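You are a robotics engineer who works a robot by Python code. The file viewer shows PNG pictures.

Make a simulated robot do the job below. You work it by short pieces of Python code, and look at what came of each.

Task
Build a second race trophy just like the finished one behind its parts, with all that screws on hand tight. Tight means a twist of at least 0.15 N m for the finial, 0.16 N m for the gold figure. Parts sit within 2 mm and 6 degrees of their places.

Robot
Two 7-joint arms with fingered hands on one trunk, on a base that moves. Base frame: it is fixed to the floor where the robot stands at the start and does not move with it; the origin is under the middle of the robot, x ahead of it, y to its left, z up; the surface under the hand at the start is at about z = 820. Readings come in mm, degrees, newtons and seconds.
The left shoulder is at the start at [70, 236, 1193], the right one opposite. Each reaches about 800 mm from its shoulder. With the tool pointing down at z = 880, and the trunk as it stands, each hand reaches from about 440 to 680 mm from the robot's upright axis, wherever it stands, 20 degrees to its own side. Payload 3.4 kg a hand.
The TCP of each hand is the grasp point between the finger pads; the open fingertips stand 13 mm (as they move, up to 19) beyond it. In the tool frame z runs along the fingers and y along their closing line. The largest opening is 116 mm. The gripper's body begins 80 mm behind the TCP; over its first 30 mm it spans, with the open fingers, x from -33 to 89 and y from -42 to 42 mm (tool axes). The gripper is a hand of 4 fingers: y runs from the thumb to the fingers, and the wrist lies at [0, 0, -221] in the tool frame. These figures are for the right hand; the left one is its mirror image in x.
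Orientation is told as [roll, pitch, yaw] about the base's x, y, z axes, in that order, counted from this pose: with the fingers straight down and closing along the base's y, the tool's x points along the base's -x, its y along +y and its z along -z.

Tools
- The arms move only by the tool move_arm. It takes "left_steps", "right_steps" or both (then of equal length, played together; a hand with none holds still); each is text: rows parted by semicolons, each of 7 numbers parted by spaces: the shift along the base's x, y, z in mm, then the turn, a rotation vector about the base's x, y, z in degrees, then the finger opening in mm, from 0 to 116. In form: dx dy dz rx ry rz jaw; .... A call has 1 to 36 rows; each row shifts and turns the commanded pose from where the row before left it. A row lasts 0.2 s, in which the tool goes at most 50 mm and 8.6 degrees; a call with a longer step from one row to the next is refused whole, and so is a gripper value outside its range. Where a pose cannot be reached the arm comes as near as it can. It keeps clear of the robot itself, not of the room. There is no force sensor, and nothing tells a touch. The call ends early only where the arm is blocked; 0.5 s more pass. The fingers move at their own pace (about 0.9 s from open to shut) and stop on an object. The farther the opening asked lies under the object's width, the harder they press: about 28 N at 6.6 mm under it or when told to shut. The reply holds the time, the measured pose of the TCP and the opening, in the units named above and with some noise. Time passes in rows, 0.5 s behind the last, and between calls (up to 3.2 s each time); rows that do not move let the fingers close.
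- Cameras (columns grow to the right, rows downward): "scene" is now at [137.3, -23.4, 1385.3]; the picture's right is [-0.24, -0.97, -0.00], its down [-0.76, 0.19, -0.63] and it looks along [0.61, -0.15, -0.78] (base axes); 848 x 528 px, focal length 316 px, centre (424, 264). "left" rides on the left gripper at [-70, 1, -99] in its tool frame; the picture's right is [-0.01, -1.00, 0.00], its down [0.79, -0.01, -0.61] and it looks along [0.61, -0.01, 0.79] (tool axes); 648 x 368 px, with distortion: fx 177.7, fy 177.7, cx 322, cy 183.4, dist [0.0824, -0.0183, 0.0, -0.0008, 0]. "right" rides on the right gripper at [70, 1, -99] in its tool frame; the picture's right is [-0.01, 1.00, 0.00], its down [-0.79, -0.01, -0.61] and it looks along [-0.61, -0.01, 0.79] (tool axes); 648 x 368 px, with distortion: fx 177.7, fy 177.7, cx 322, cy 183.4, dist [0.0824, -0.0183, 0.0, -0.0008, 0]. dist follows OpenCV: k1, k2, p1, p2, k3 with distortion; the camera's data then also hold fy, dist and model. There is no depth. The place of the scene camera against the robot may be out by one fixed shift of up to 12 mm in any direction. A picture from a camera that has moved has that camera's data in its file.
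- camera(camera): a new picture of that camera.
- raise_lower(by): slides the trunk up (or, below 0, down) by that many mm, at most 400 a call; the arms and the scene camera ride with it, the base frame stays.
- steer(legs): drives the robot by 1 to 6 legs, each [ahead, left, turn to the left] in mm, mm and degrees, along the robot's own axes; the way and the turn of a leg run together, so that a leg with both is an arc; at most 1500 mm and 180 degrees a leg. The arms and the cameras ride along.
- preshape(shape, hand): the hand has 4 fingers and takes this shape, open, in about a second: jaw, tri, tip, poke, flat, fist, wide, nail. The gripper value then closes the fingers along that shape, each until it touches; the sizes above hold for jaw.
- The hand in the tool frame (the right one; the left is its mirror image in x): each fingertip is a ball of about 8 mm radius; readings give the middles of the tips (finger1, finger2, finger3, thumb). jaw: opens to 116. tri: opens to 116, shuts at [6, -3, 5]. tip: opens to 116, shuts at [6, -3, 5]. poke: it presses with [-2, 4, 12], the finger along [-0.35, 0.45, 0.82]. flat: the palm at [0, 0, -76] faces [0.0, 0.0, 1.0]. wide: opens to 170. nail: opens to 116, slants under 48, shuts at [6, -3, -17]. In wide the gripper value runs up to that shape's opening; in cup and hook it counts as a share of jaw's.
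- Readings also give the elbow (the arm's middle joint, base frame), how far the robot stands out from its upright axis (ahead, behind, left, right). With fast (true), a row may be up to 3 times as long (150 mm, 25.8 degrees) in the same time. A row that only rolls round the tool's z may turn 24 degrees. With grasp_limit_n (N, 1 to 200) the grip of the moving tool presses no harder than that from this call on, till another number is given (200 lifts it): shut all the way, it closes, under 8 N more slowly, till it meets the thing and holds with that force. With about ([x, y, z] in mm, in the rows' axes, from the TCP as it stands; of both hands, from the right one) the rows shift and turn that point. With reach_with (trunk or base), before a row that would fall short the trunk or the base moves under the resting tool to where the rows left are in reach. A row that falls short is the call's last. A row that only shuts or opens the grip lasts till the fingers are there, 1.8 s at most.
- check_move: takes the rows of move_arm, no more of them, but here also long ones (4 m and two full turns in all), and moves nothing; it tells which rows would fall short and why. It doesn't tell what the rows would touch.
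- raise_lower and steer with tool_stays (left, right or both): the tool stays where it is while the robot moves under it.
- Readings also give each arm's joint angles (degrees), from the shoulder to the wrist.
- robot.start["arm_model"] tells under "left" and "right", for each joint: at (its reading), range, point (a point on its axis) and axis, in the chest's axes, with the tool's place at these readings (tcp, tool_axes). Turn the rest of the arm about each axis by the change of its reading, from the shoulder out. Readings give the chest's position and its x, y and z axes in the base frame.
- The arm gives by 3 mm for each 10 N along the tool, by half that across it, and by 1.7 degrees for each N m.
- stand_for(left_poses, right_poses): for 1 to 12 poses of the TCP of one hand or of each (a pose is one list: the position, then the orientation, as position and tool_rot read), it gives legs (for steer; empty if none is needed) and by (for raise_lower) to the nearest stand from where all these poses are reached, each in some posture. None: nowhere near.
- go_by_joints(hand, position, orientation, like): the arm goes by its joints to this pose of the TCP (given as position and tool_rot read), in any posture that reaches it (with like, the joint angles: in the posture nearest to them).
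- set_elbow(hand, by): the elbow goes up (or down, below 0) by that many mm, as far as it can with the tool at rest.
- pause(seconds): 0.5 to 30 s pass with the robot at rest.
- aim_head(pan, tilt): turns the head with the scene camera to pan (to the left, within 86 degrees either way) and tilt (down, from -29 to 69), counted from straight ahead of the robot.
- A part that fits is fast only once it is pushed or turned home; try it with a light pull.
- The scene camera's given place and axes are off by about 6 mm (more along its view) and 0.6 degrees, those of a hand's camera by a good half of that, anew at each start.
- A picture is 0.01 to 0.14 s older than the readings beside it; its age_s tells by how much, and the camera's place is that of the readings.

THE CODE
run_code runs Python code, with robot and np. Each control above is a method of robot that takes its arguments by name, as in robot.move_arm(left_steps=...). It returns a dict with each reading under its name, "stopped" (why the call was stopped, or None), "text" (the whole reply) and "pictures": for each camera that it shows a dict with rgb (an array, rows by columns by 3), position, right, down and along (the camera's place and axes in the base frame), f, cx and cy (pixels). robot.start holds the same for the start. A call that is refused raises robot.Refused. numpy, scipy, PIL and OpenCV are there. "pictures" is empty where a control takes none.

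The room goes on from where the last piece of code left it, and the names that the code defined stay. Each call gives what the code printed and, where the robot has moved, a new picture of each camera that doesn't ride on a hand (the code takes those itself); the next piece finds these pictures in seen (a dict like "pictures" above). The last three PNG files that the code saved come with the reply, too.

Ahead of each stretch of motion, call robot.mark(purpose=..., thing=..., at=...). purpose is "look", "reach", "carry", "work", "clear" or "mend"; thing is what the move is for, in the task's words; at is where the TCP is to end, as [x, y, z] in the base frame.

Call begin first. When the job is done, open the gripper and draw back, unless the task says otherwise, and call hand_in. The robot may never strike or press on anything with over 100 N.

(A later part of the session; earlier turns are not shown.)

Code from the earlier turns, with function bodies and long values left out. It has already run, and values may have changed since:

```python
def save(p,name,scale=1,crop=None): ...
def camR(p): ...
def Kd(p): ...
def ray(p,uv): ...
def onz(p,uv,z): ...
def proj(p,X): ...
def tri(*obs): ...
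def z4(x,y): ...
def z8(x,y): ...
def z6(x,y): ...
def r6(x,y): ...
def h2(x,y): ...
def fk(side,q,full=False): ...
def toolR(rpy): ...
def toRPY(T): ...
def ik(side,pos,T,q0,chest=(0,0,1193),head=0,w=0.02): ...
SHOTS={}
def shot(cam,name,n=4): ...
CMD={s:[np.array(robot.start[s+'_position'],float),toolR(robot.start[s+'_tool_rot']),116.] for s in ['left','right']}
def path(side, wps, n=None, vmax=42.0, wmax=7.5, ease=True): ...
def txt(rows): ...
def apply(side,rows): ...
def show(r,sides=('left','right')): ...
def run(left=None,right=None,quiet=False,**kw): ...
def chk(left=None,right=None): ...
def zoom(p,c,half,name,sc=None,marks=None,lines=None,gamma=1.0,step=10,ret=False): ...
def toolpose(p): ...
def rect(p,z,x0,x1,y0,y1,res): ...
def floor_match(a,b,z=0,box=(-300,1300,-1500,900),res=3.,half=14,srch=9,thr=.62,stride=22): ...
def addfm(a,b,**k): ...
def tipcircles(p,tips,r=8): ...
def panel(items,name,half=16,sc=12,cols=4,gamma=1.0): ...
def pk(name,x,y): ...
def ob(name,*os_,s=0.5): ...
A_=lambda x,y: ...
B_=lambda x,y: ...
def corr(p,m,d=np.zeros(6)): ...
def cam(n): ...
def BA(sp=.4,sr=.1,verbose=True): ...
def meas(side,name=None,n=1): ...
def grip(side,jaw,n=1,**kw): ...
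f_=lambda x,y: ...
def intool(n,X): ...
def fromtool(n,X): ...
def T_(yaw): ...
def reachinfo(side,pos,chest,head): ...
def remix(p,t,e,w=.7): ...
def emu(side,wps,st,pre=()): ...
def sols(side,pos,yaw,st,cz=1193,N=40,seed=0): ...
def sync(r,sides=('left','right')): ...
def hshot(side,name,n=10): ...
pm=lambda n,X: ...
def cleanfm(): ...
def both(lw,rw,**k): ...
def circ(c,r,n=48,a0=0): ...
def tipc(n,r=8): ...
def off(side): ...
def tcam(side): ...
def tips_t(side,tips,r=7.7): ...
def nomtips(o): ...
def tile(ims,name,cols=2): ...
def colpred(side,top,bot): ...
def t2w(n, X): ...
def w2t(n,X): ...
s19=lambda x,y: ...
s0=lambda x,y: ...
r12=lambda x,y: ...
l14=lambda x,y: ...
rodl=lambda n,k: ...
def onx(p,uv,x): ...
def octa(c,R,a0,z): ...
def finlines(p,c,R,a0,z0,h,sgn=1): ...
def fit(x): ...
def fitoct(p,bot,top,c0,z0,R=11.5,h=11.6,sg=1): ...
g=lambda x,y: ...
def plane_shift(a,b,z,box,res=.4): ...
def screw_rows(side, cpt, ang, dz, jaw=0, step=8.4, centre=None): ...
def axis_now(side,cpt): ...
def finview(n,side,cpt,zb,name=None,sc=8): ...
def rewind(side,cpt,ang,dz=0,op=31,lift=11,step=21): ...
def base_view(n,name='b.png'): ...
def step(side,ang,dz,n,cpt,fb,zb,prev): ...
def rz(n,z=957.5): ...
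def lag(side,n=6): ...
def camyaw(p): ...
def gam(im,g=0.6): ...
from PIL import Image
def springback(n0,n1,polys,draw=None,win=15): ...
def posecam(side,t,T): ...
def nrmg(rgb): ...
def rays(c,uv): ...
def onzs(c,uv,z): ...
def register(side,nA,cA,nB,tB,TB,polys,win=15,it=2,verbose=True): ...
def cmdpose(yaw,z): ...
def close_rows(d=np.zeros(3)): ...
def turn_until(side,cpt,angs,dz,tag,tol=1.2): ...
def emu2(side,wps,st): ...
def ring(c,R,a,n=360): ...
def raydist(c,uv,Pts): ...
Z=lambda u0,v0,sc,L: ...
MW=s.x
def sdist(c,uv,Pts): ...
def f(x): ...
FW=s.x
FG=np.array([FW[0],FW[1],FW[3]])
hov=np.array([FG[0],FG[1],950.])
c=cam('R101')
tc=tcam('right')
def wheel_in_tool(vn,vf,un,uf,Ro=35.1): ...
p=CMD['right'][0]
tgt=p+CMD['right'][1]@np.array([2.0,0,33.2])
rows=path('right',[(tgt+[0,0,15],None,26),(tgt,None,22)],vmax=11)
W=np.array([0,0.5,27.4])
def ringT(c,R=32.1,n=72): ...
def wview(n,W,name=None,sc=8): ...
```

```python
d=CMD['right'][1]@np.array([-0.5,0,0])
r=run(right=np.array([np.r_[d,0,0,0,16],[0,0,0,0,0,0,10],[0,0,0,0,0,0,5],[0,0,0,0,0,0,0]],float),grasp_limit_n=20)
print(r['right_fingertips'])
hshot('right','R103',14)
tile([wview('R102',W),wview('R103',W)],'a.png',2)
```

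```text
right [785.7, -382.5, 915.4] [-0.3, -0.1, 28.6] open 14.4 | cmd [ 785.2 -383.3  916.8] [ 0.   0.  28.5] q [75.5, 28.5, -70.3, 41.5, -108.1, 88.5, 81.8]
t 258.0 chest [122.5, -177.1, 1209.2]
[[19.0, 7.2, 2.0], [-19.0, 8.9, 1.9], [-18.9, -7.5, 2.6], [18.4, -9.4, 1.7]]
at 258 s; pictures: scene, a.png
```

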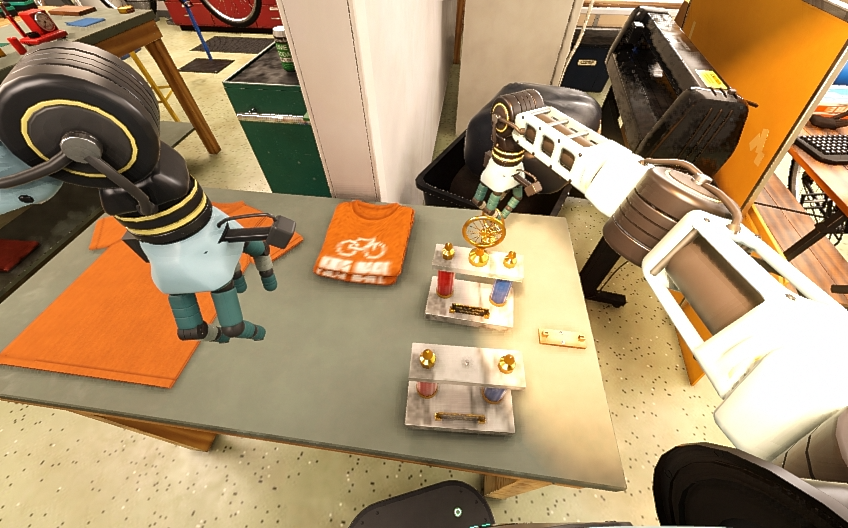

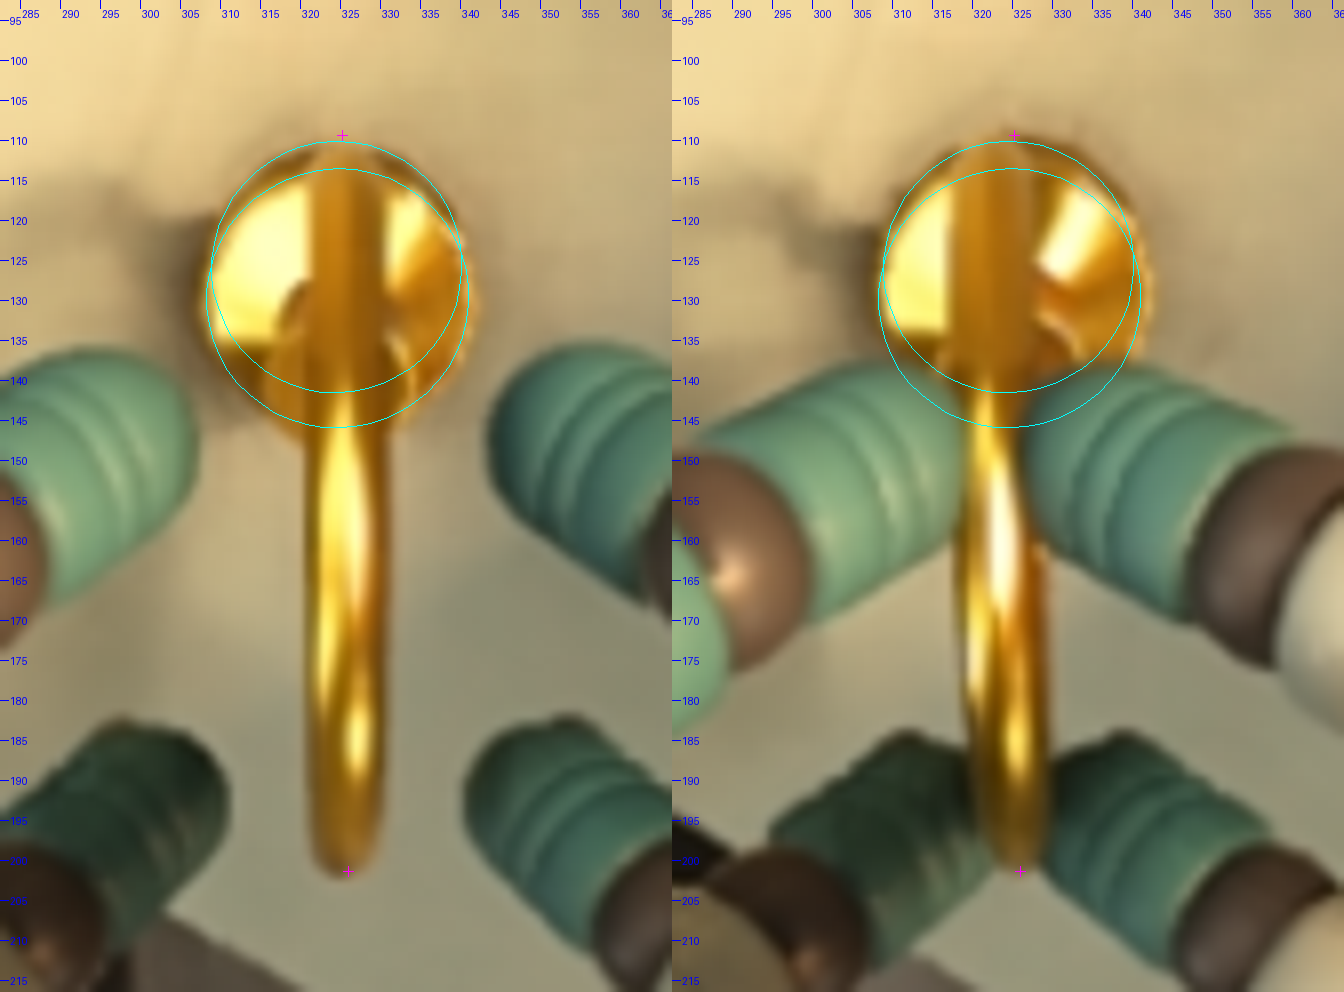

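```python
robot.mark(purpose='carry',thing='gold figure',at=[426,-254,1056])
r=run(right=np.array([[0,0,6,0,0,0,0],[0,0,12,0,0,0,0],[0,0,16,0,0,0,0],[0,0,12,0,0,0,0]],float))
print(r['right_fingertips'])
hshot('right','R104',14); shot('scene','S104',8)
tile([wview('R103',W),wview('R104',W)],'a.png',2)
zoom('S104',(492,215),(35,35),'b.png',sc=14,step=5)
zoom('S104',(466,368),(65,35),'c.png',sc=9,step=5)
```

```text
right [786.5, -383.8, 960.5] [-0.3, -0.1, 28.6] open 14.4 | cmd [ 785.2 -383.3  962.8] [ 0.   0.  28.5] q [79.3, 30.1, -68.3, 44.9, -108.4, 94.5, 83.2]
t 259.4 chest [122.5, -177.7, 1204.4]
[[19.0, 7.2, 2.0], [-19.0, 8.9, 1.9], [-18.9, -7.5, 2.6], [18.4, -9.4, 1.7]]
b.png u=456.5+x/14, v=179.5+y/14
c.png u=400.5+x/9, v=332.5+y/9
at 259 s; pictures: scene, a.png, b.png, c.png
```

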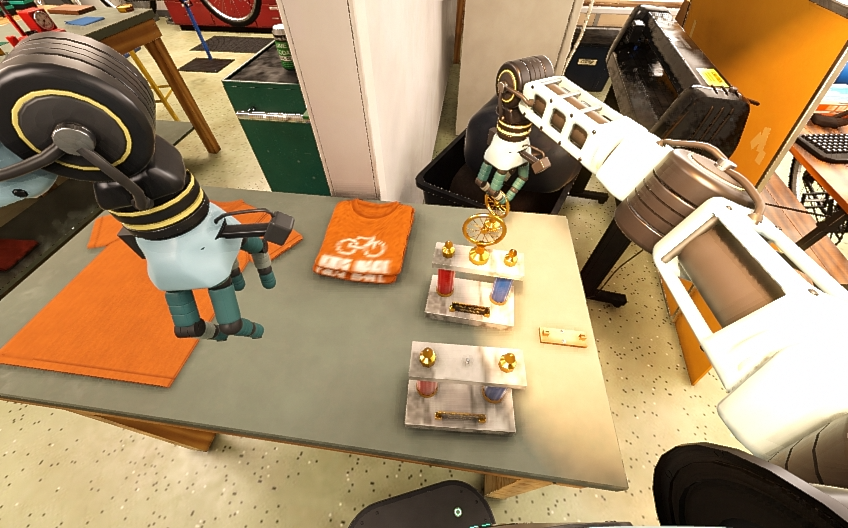

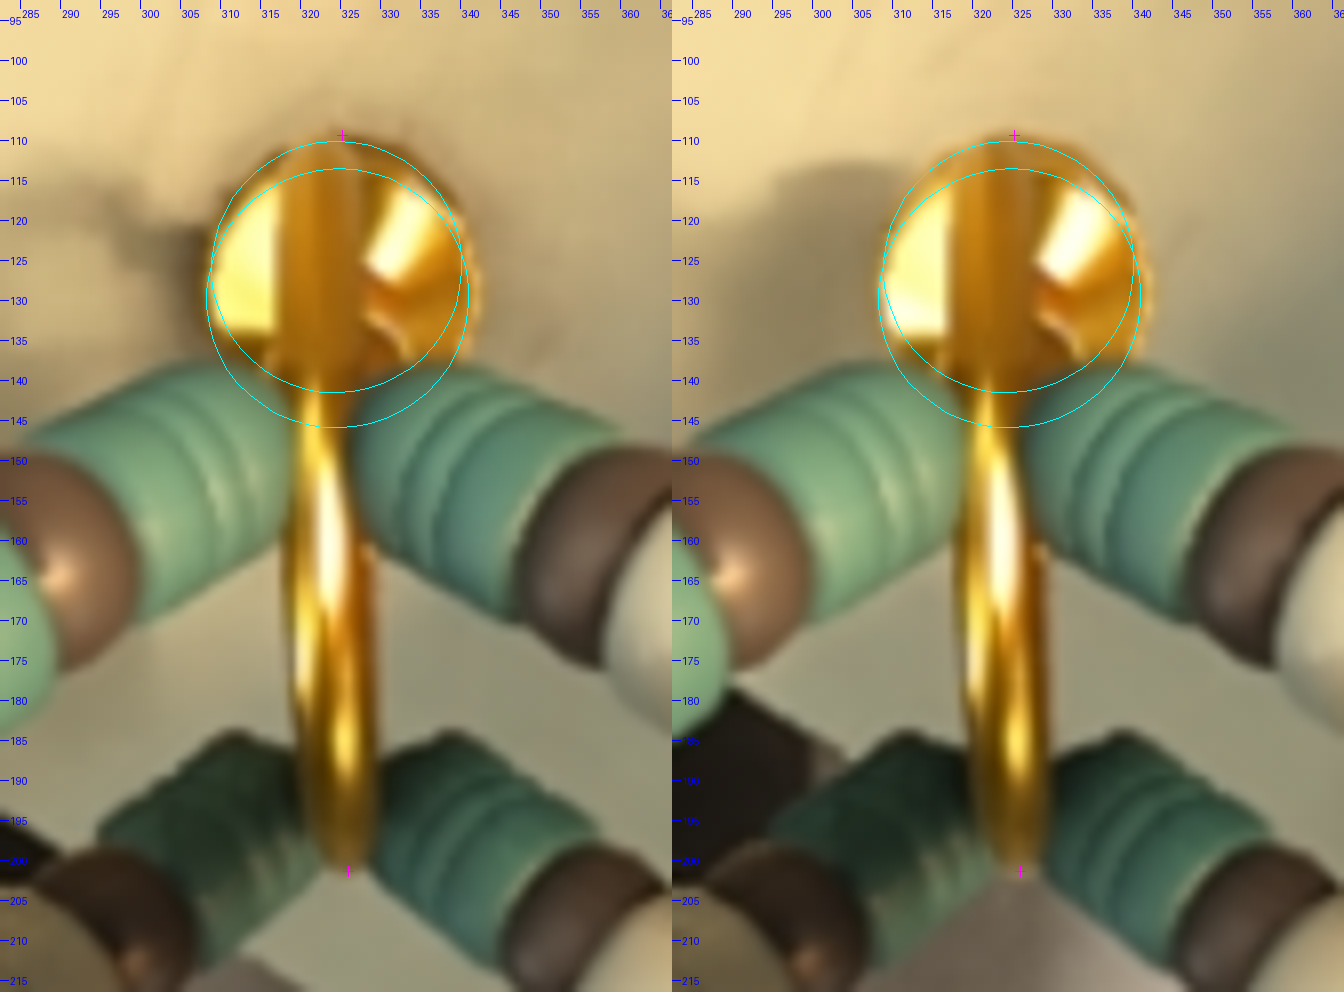

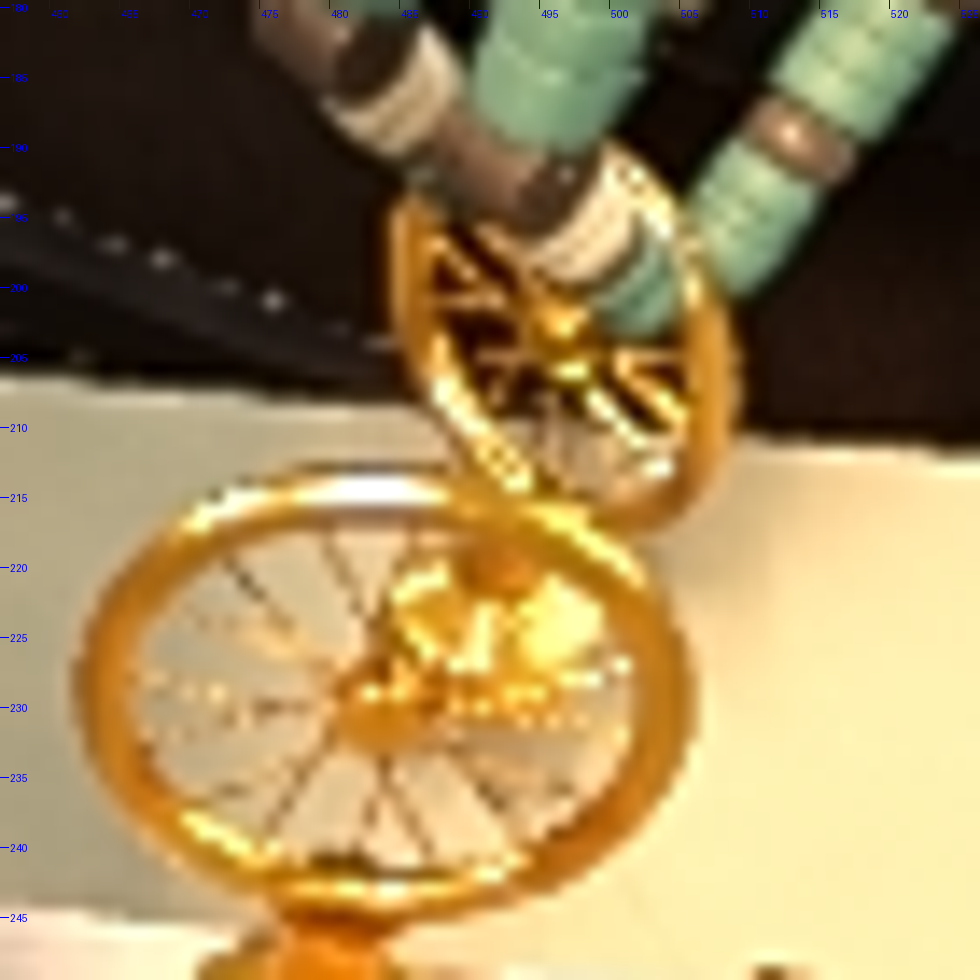

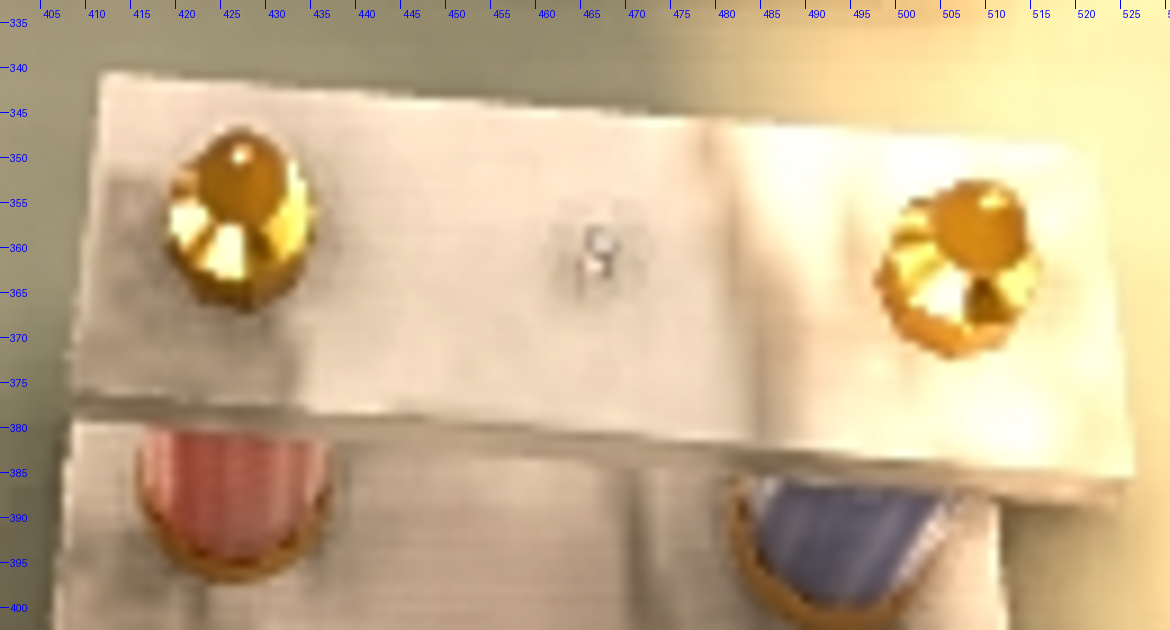

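```python
c=cam('S104')
pts=[onz(c,uv,957.5) for uv in Z(400.5,332.5,9,[(100,73),(880,135),(72,393),(1133,476)])]
az=lambda a,b:np.degrees(np.arctan2(a[1]-b[1],a[0]-b[0]))
print(np.round(pts,1),az(pts[0],pts[1]),az(pts[2],pts[3]))
ST=onz(c,Z(400.5,332.5,9,[(598,243)])[0],966.7); print('stud',ST)
# figure in the hand
print(wheel_in_tool(109.6,202.0,322.0,325.8).round(2))
for uv in [(322.3,118),(322.8,150),(323.6,170),(325.3,195)]:
    o_,v_=ray(tc,uv); Pts=ringT([0,0,27],32.1,720)
    # near intersection with the ring's cylinder
    ts=np.linspace(60,170,2000); Q=o_+ts[:,None]*v_; rr=np.hypot(Q[:,0],Q[:,2]-27); i=np.argmax(rr<32.1); print(uv,Q[i].round(2))
def footlines(x,y,zb=95.3,R=17.5): return [proj(tc,circ([x,y,zb-z],R)) for z in (0,11.5)]
zoom('R104',(325,128),(26,24),'a.png',sc=18,step=5,lines=footlines(0.9,1.6))
```

```text
[[ 465.5 -178.1  957.5]
 [ 443.8 -302.   957.5]
 [ 413.8 -170.7  957.5]
 [ 387.7 -326.8  957.5]] 80.07873857188491 80.51351649741873
stud [ 426.4 -252.3  966.7]
[ 0.2 -0.8 26.6]
(322.3, 118) [31.9 -1.7 23.9]
(322.8, 150) [19.7 -1.6  1.7]
(323.6, 170) [ 8.6 -1.2 -3.9]
(325.3, 195) [-14.5  -0.1  -1.6]
a.png u=298.5+x/18, v=103.5+y/18
at 259 s; pictures: a.png
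```

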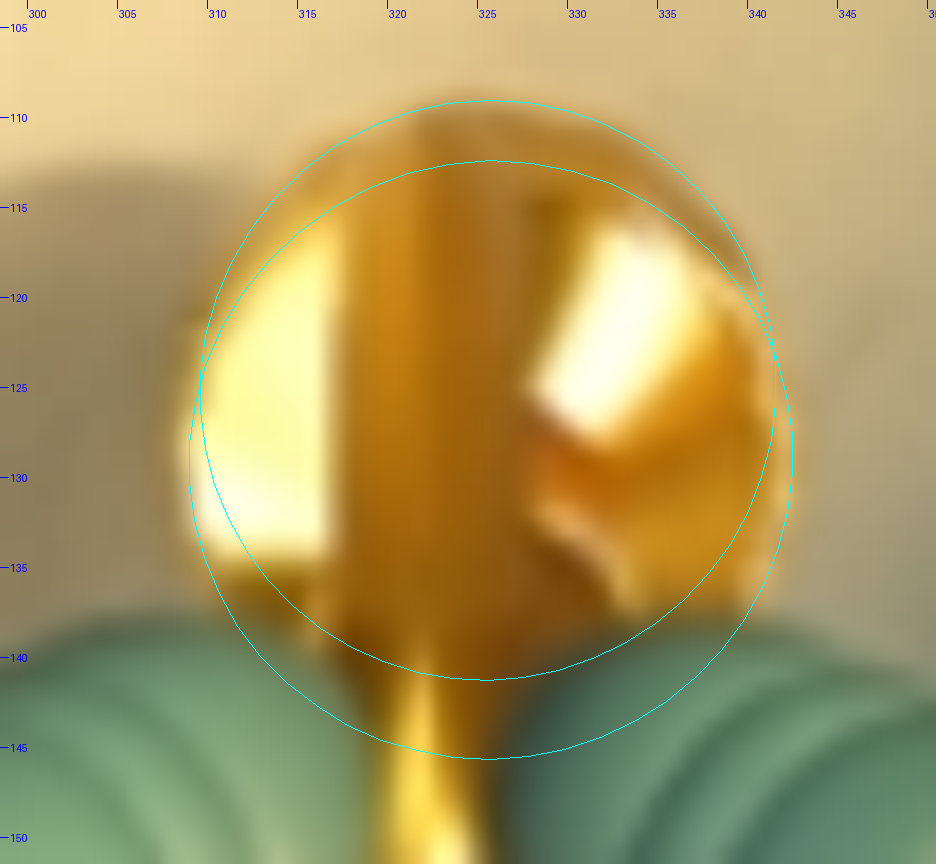

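```python
Y0=347.8
hov=np.r_[ST[:2],1070.]-T_(Y0)@np.array([26,1.5,0])
wps=[([772,-393,1020],[0,0,50],0),([705,-422,1092],[0,0,115],0),([605,-425,1108],[0,0,185],0),([512,-345,1108],[0,0,270],0),(hov+[10,-8,22],[0,0,Y0-8],0),(hov,[0,0,Y0],0)]
rows=path('right',wps,vmax=28,wmax=18); print(len(rows),hov); print(np.round(np.cumsum(rows[:,:6],0)[:,[0,1,2,5]]+np.r_[CMD['right'][0],28.5]).tolist())
chk(right=rows)
```

```text
21 [ 451.5 -259.3 1070. ]
[[782.0, -386.0, 976.0, 33.0], [776.0, -390.0, 1002.0, 43.0], [767.0, -395.0, 1025.0, 55.0], [749.0, -403.0, 1044.0, 72.0], [732.0, -410.0, 1063.0, 89.0], [714.0, -418.0, 1082.0, 106.0], [693.0, -422.0, 1094.0, 123.0], [669.0, -423.0, 1098.0, 140.0], [644.0, -424.0, 1102.0, 158.0], [619.0, -425.0, 1106.0, 175.0], [597.0, -418.0, 1108.0, 192.0], [578.0, -402.0, 1108.0, 209.0], [559.0, -386.0, 1108.0, 227.0], [541.0, -370.0, 1108.0, 244.0], [522.0, -353.0, 1108.0, 261.0], [506.0, -336.0, 1106.0, 278.0], [493.0, -316.0, 1102.0, 296.0], [481.0, -297.0, 1098.0, 313.0], [468.0, -278.0, 1094.0, 330.0], [457.0, -264.0, 1082.0, 344.0], [451.0, -259.0, 1070.0, 348.0]]
every row is in reach
right fingertips at the last pose, as now bent (base frame): [[434.0, -248.0, 1068.0], [472.0, -254.0, 1067.0], [468.0, -271.0, 1067.0], [431.0, -265.0, 1067.0]]
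at 259 s; pictures: scene
```

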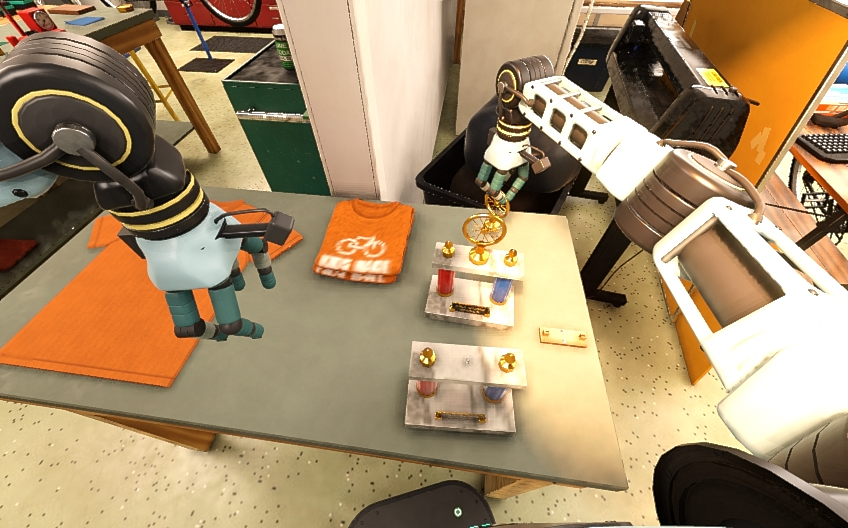

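```python
r=run(right=rows,fast=True); print(r['right_fingertips'])
hshot('right','R105',16); shot('scene','S105',8)
c=cam('R105')
zoom('R105',(325,118),(32,34),'a.png',sc=15,step=5,lines=footlines(0.6,1.55,R=17.8),marks=proj(c,[ST,ST-[0,0,9.2]]))
zoom('S105',(470,335),(65,60),'b.png',sc=8,step=5)
Image.fromarray(SHOTS['R105']['rgb']).resize((648*2,368*2),Image.BICUBIC).save('c.png')
```

```text
right [452.7, -259.8, 1069.0] [0.2, 0.0, -12.1] open 14.3 | cmd [ 451.5 -259.3 1070. ] [  0.    0.  -12.2] q [89.3, 49.4, -69.0, 134.3, -75.9, 104.6, -161.8]
t 265.0 chest [120.6, -177.1, 1198.3]
[[19.3, 7.4, 2.1], [-19.0, 8.9, 1.9], [-18.9, -7.5, 2.6], [18.4, -9.4, 1.7]]
a.png u=292.5+x/15, v=83.5+y/15
b.png u=404.5+x/8, v=274.5+y/8
at 265 s; pictures: scene, a.png, b.png, c.png
```

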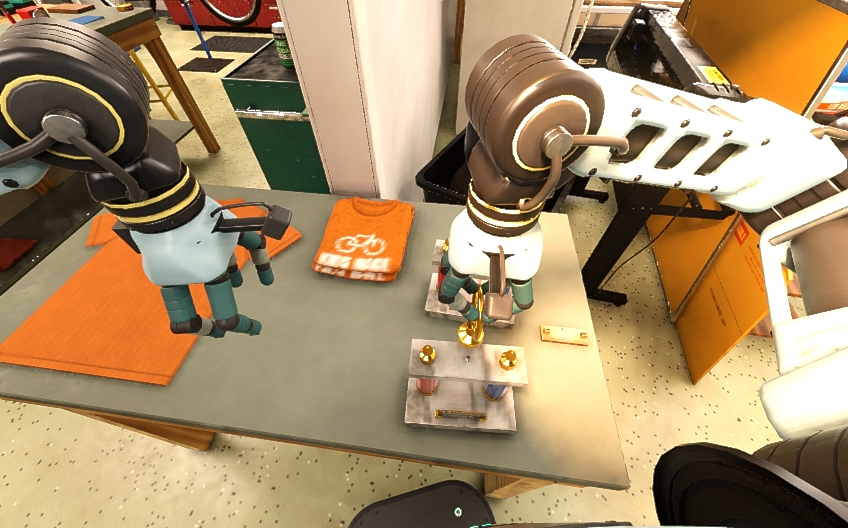

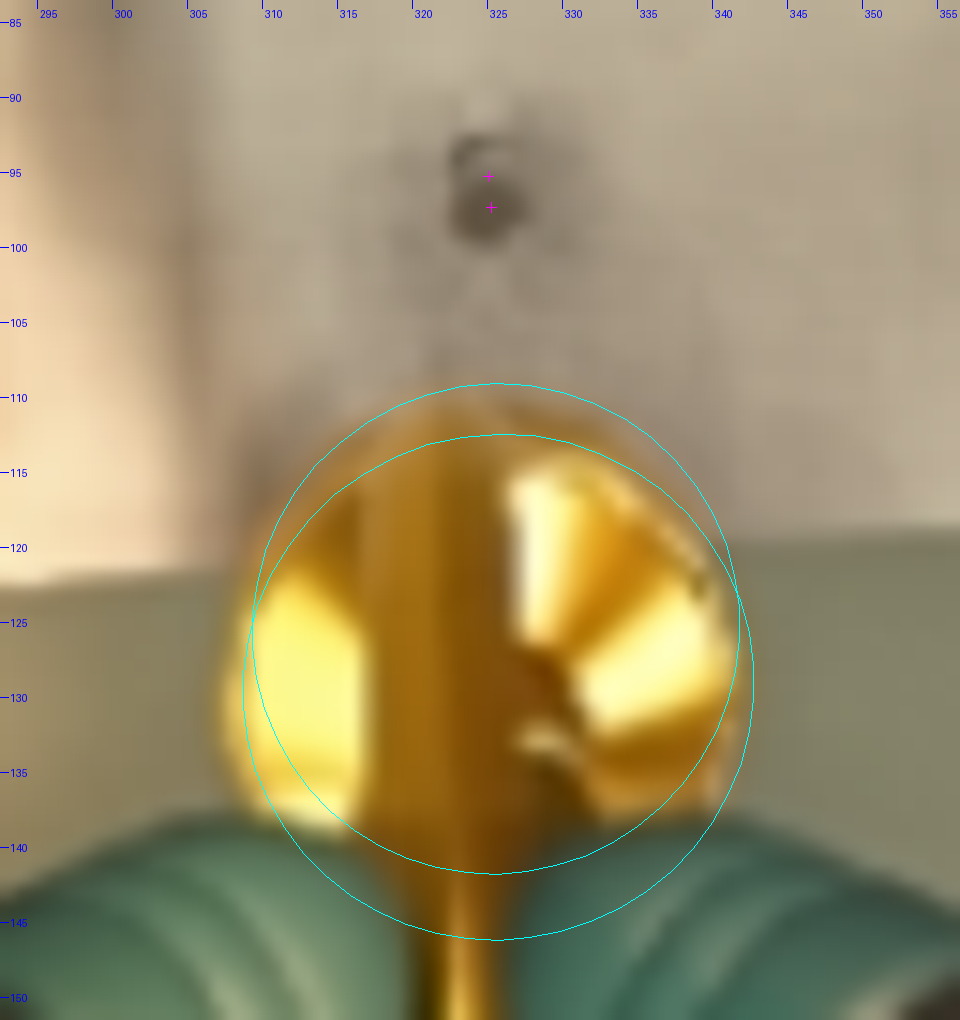

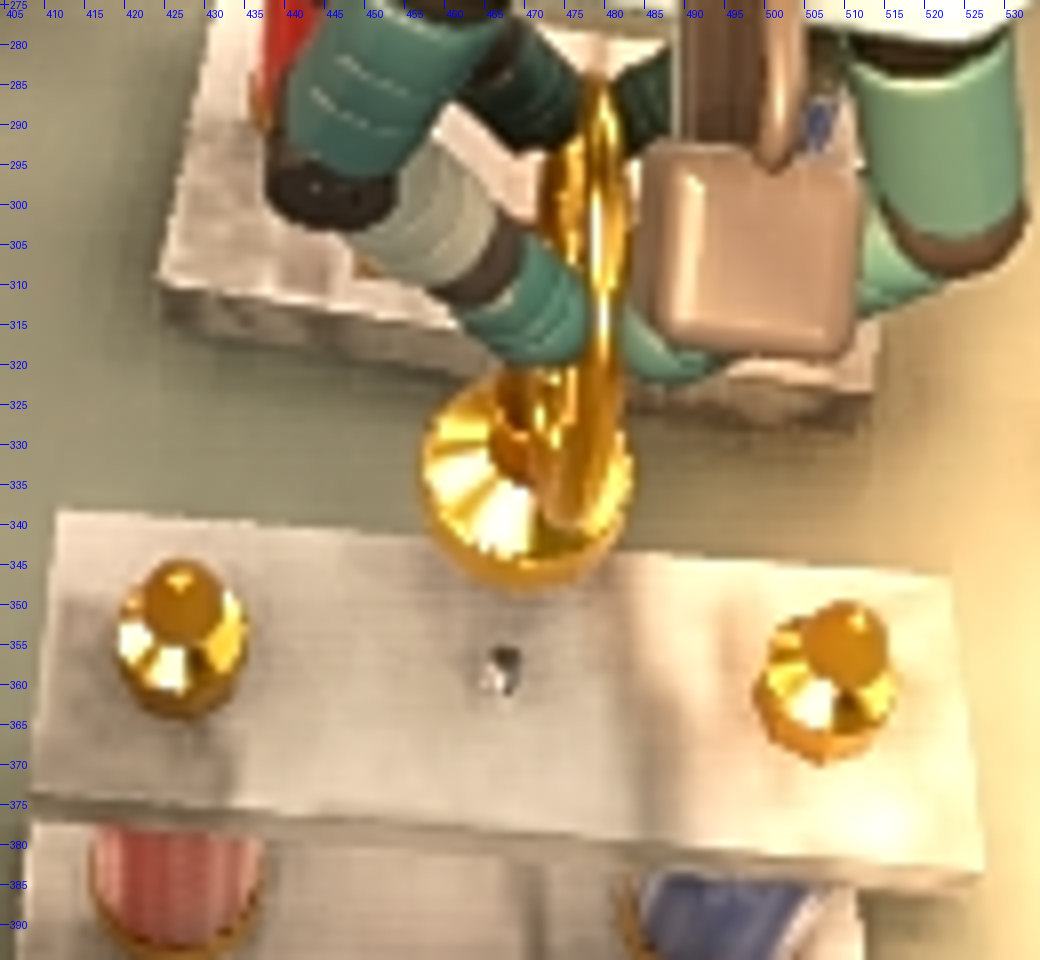

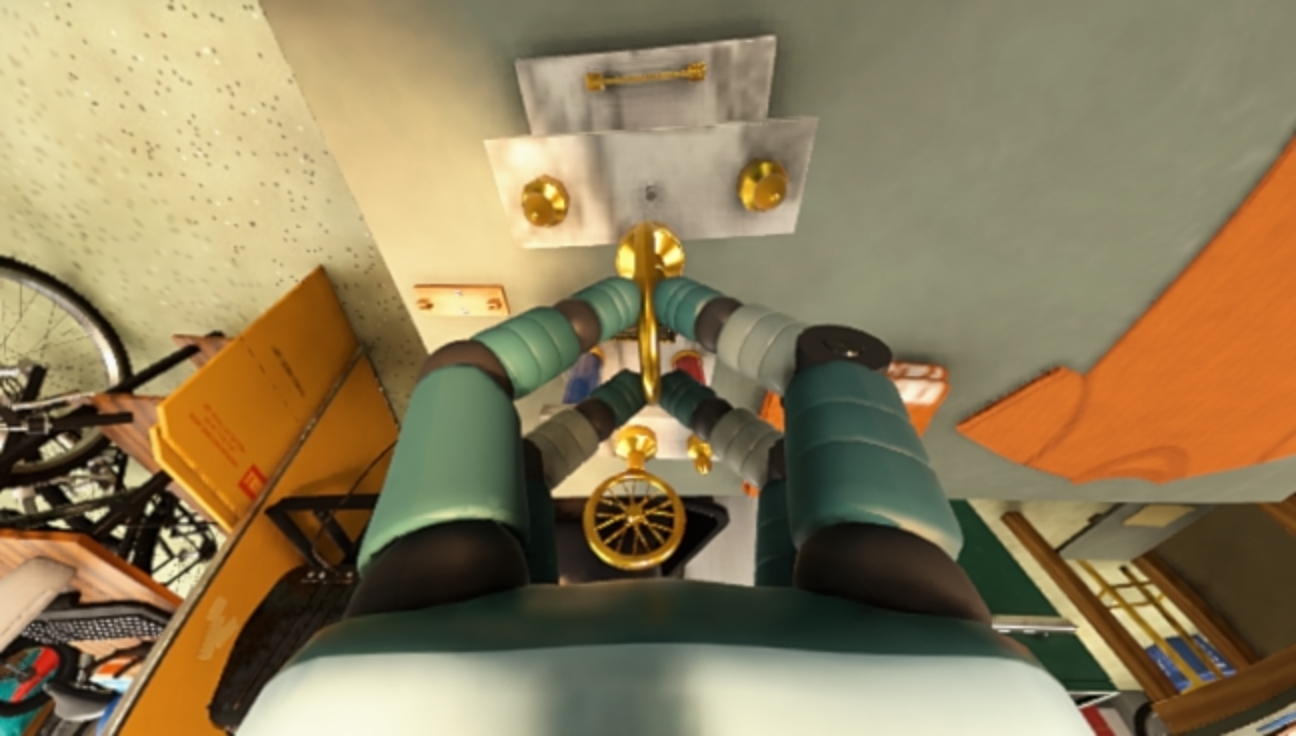

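```python
St=onz(tc,(325.1,97.6),1069.0-966.7); print('stud in tool',St.round(2))
FT=[-0.4,0.4]
zoom('R105',(325,125),(26,24),'a.png',sc=18,step=5,lines=footlines(*FT,R=17.8))
cs=cam('S105'); Fw=t2w('R105',np.array([FT[0],FT[1],95.3])); Sw=t2w('R105',St); print(Fw,Sw)
zoom('S105',(470,345),(25,25),'b.png',sc=18,step=5,lines=[proj(cs,circ(np.ravel(Fw)+[0,0,z],17.8)) for z in(0,11.5)],marks=proj(cs,[np.ravel(Sw)]))
# plate bearing seen from the hand
pp=[onz(tc,uv,1069-957.5) for uv in [(242.5,70.0),(408.5,58.5)]]; print(pp,np.degrees(np.arctan2(pp[1][0]-pp[0][0],pp[1][1]-pp[0][1])))
```

```text
stud in tool [ 27.5   1.2 102.3]
a.png u=298.5+x/18, v=100.5+y/18
[ 453.9 -259.2  972.7] [ 426.8 -252.5  965.8]
b.png u=444.5+x/18, v=319.5+y/18
[array([ 49.7, -79.1, 111.5]), array([ 56.4,  79.8, 111.5])] 2.4008072985385502
at 265 s; pictures: a.png, b.png
```

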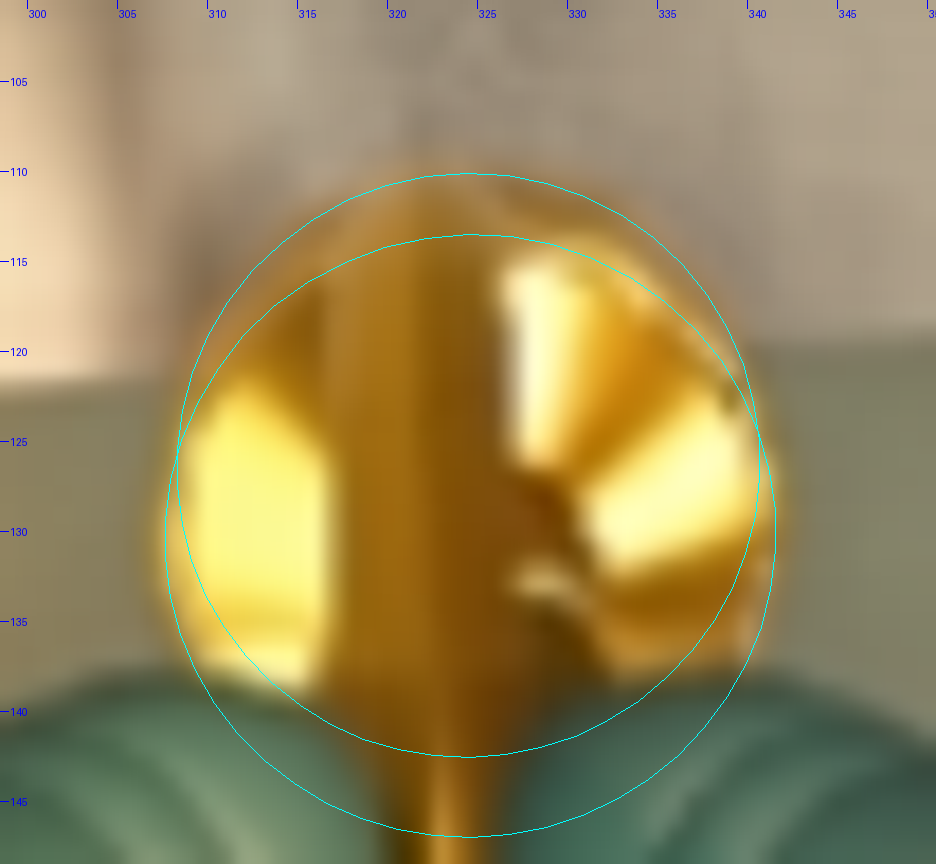

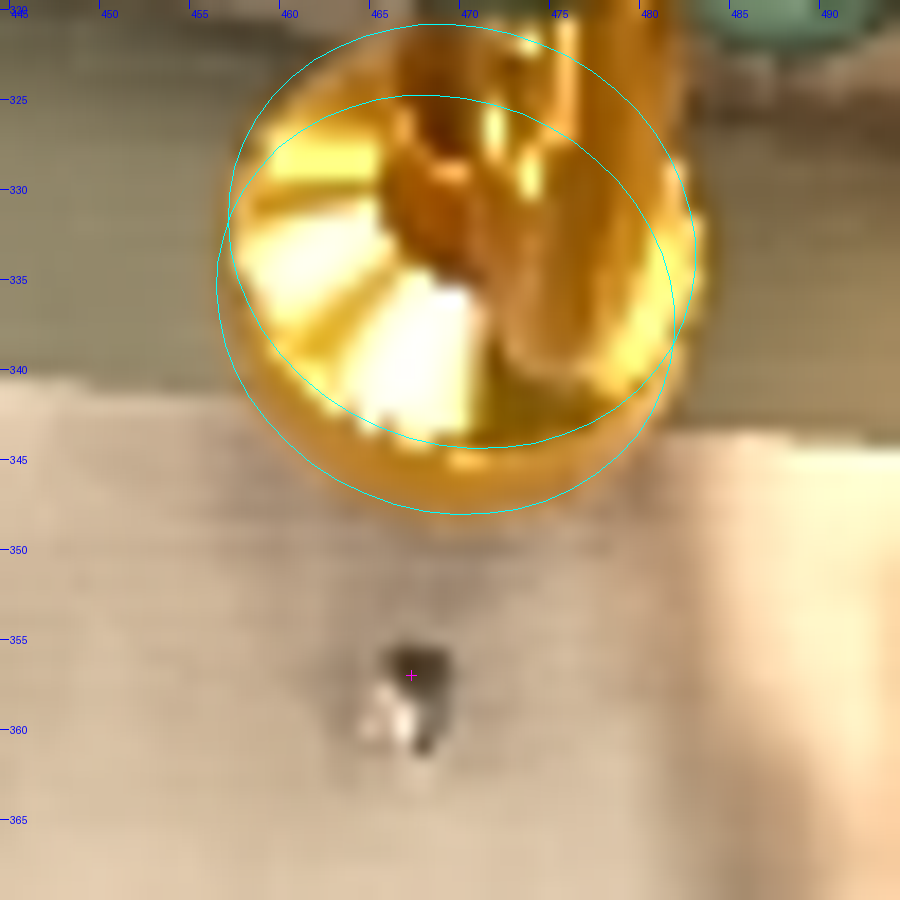

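```python
d=CMD['right'][1]@np.array([27.5,0.8,0])
robot.mark(purpose='carry',thing='gold figure',at=[round(float(v),1) for v in np.r_[(CMD['right'][0]+d)[:2],1057]])
rows=np.array([np.r_[d*.25,0,0,0,0],np.r_[d*.45+[0,0,-0.5],0,0,0,0],np.r_[d*.3+[0,0,-1.5],0,0,0,0],[0,0,-2.5,0,0,0,0],[0,0,-2.5,0,0,0,0],[0,0,-2.7,0,0,0,0]])
r=run(right=rows); print(r['right_fingertips'])
hshot('right','R106',14); shot('scene','S106',8)
W=np.array([0,0.4,26.9])
tile([wview('R105',W),wview('R106',W)],'a.png',2)
zoom('S106',(470,345),(65,50),'b.png',sc=8,step=5,lines=[proj(cam('S106'),circ([ST[0],ST[1],963.5+z],17.8)) for z in(0,11.5)])
Image.fromarray(SHOTS['R106']['rgb']).resize((648*2,368*2),Image.BICUBIC).save('c.png')
```

```text
right [425.4, -251.5, 1059.5] [0.1, 0.0, -12.1] open 11.1 | cmd [ 424.8 -252.7 1060.3] [  0.    0.  -12.2] q [88.8, 47.3, -69.5, 138.9, -75.7, 103.3, -155.4]
t 266.7 chest [120.6, -177.0, 1198.3]
[[19.1, 4.2, 1.4], [-18.4, 6.3, 1.0], [-18.7, -5.0, 0.5], [18.8, -7.0, 0.8]]
b.png u=404.5+x/8, v=294.5+y/8
at 267 s; pictures: scene, a.png, b.png, c.png
```

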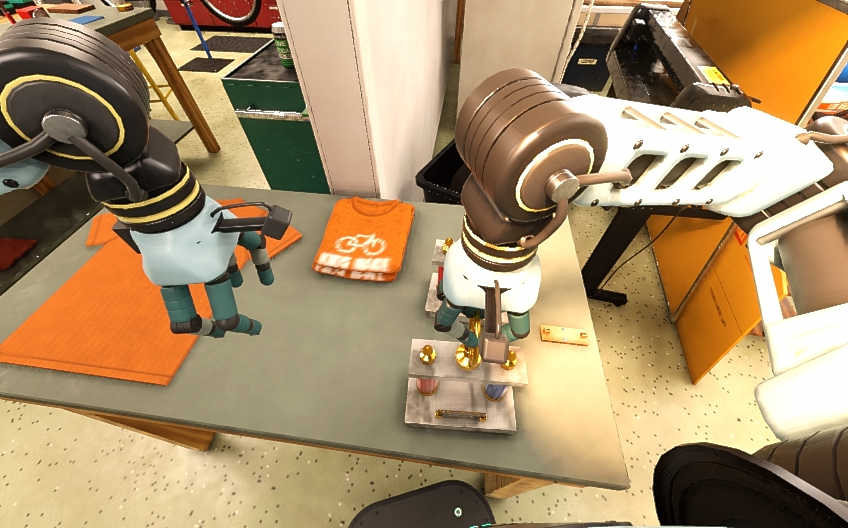

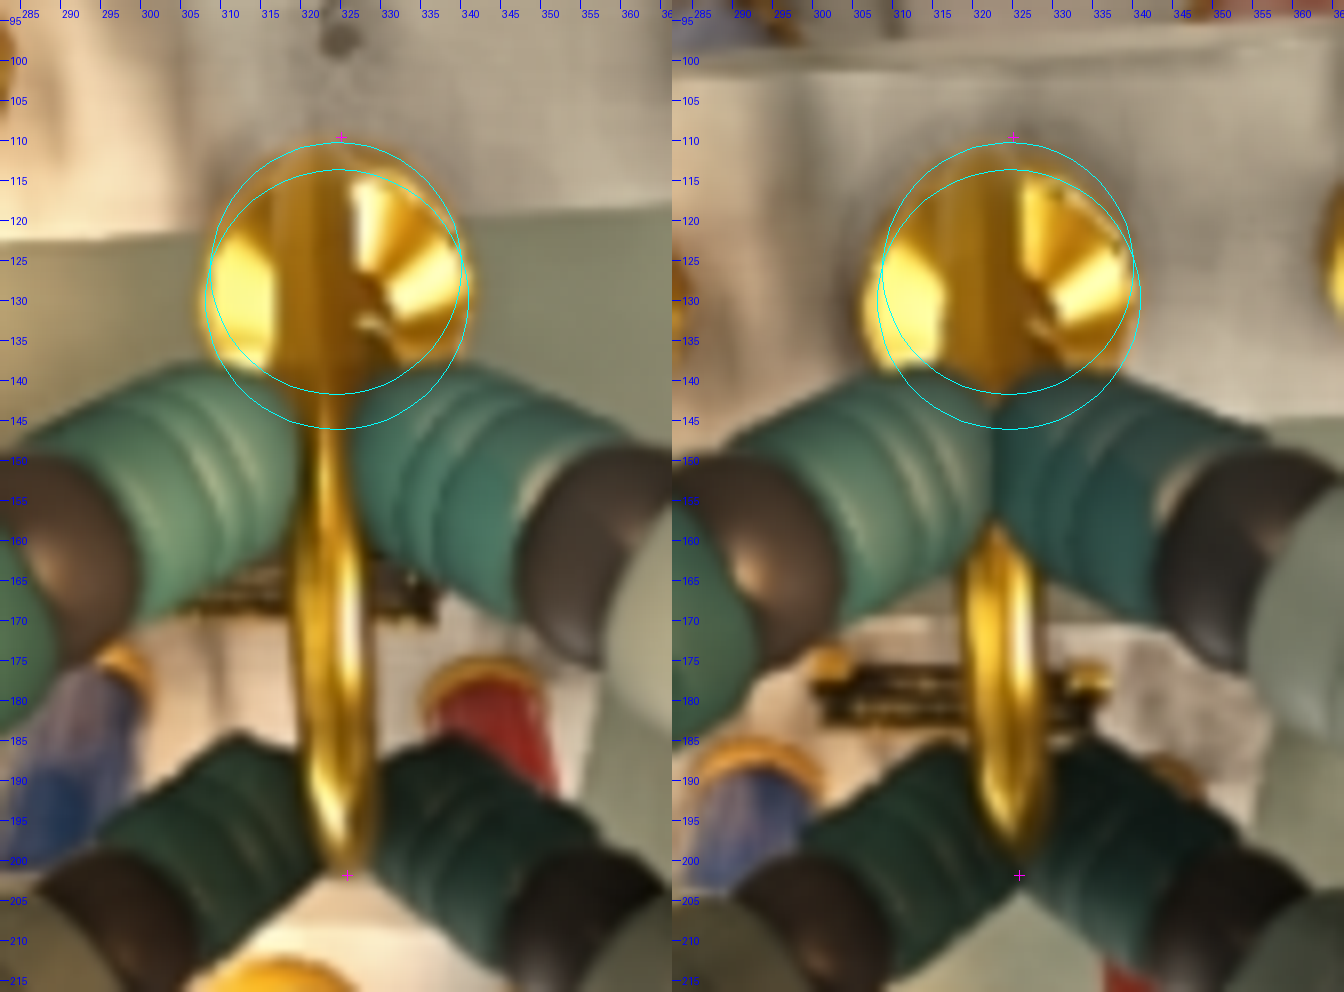

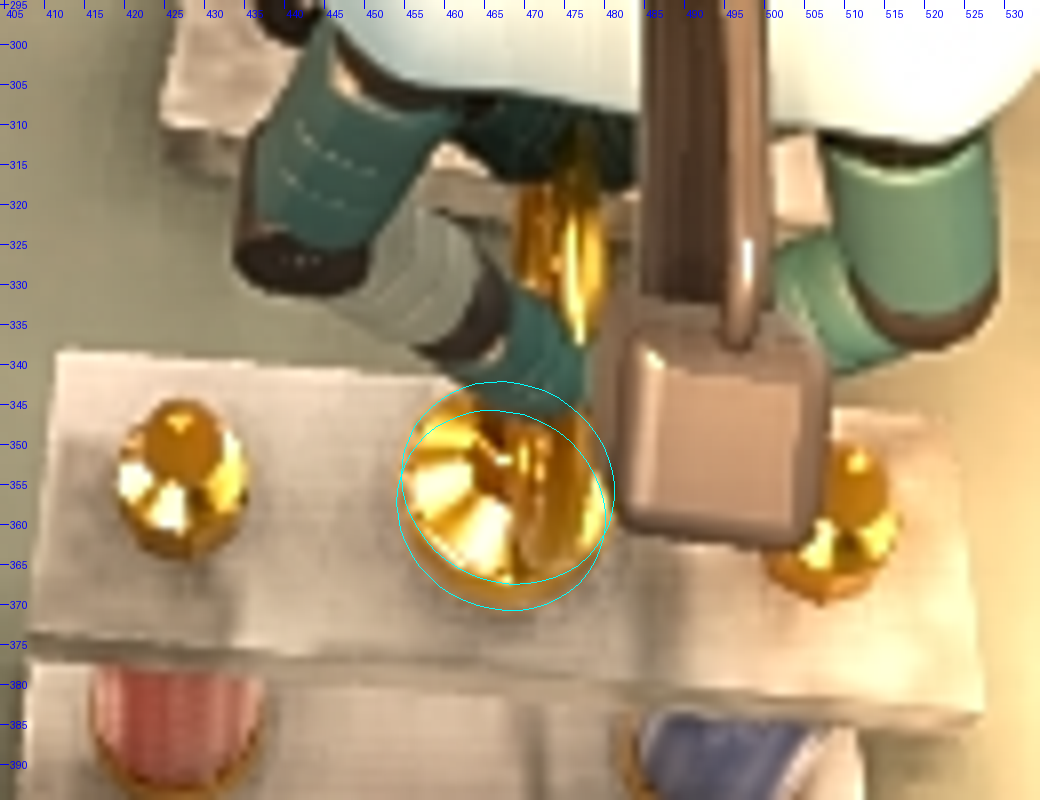

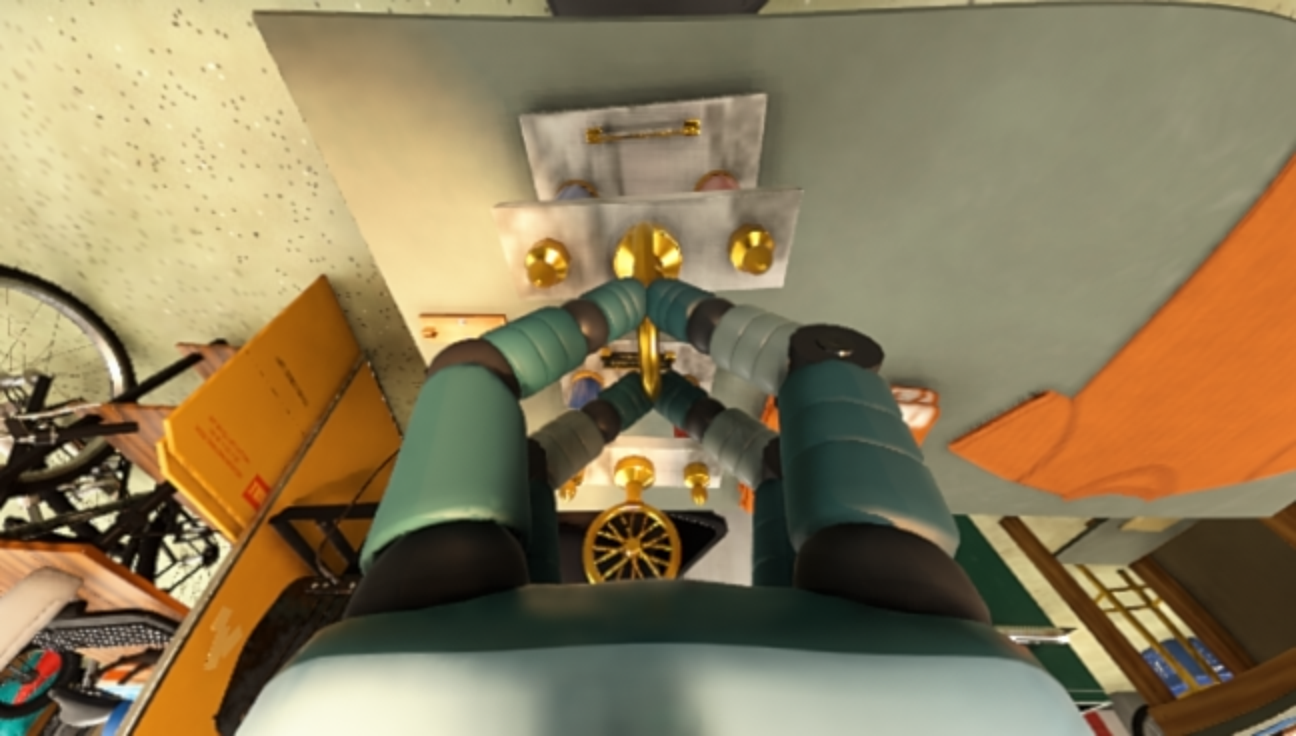

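```python
robot.mark(purpose='work',thing='gold figure',at=[425,-253,1056])
CF=[0,-0.2]
r=run(right=np.array([[0,0,-1.7,0,0,0,0],[0,0,-1.7,0,0,0,0]],float)); print(r['right_fingertips'])
hshot('right','R107',12); shot('scene','S107',8)
tile([wview('R106',W),wview('R107',W)],'a.png',2)
zoom('S107',(470,345),(65,50),'b.png',sc=8,step=5,lines=[proj(cam('S107'),circ([ST[0],ST[1],961.3+z],17.8)) for z in(0,11.5)])
```

```text
right [424.7, -250.7, 1055.8] [0.2, 0.0, -12.1] open 11.0 | cmd [ 424.8 -252.7 1056.9] [  0.    0.  -12.2] q [88.5, 47.5, -69.7, 139.0, -76.2, 103.1, -155.5]
t 267.5 chest [120.9, -177.2, 1198.4]
[[19.1, 4.2, 1.4], [-18.4, 6.3, 1.0], [-18.7, -5.0, 0.5], [19.5, -7.7, 1.9]]
b.png u=404.5+x/8, v=294.5+y/8
at 267 s; pictures: scene, a.png, b.png
```

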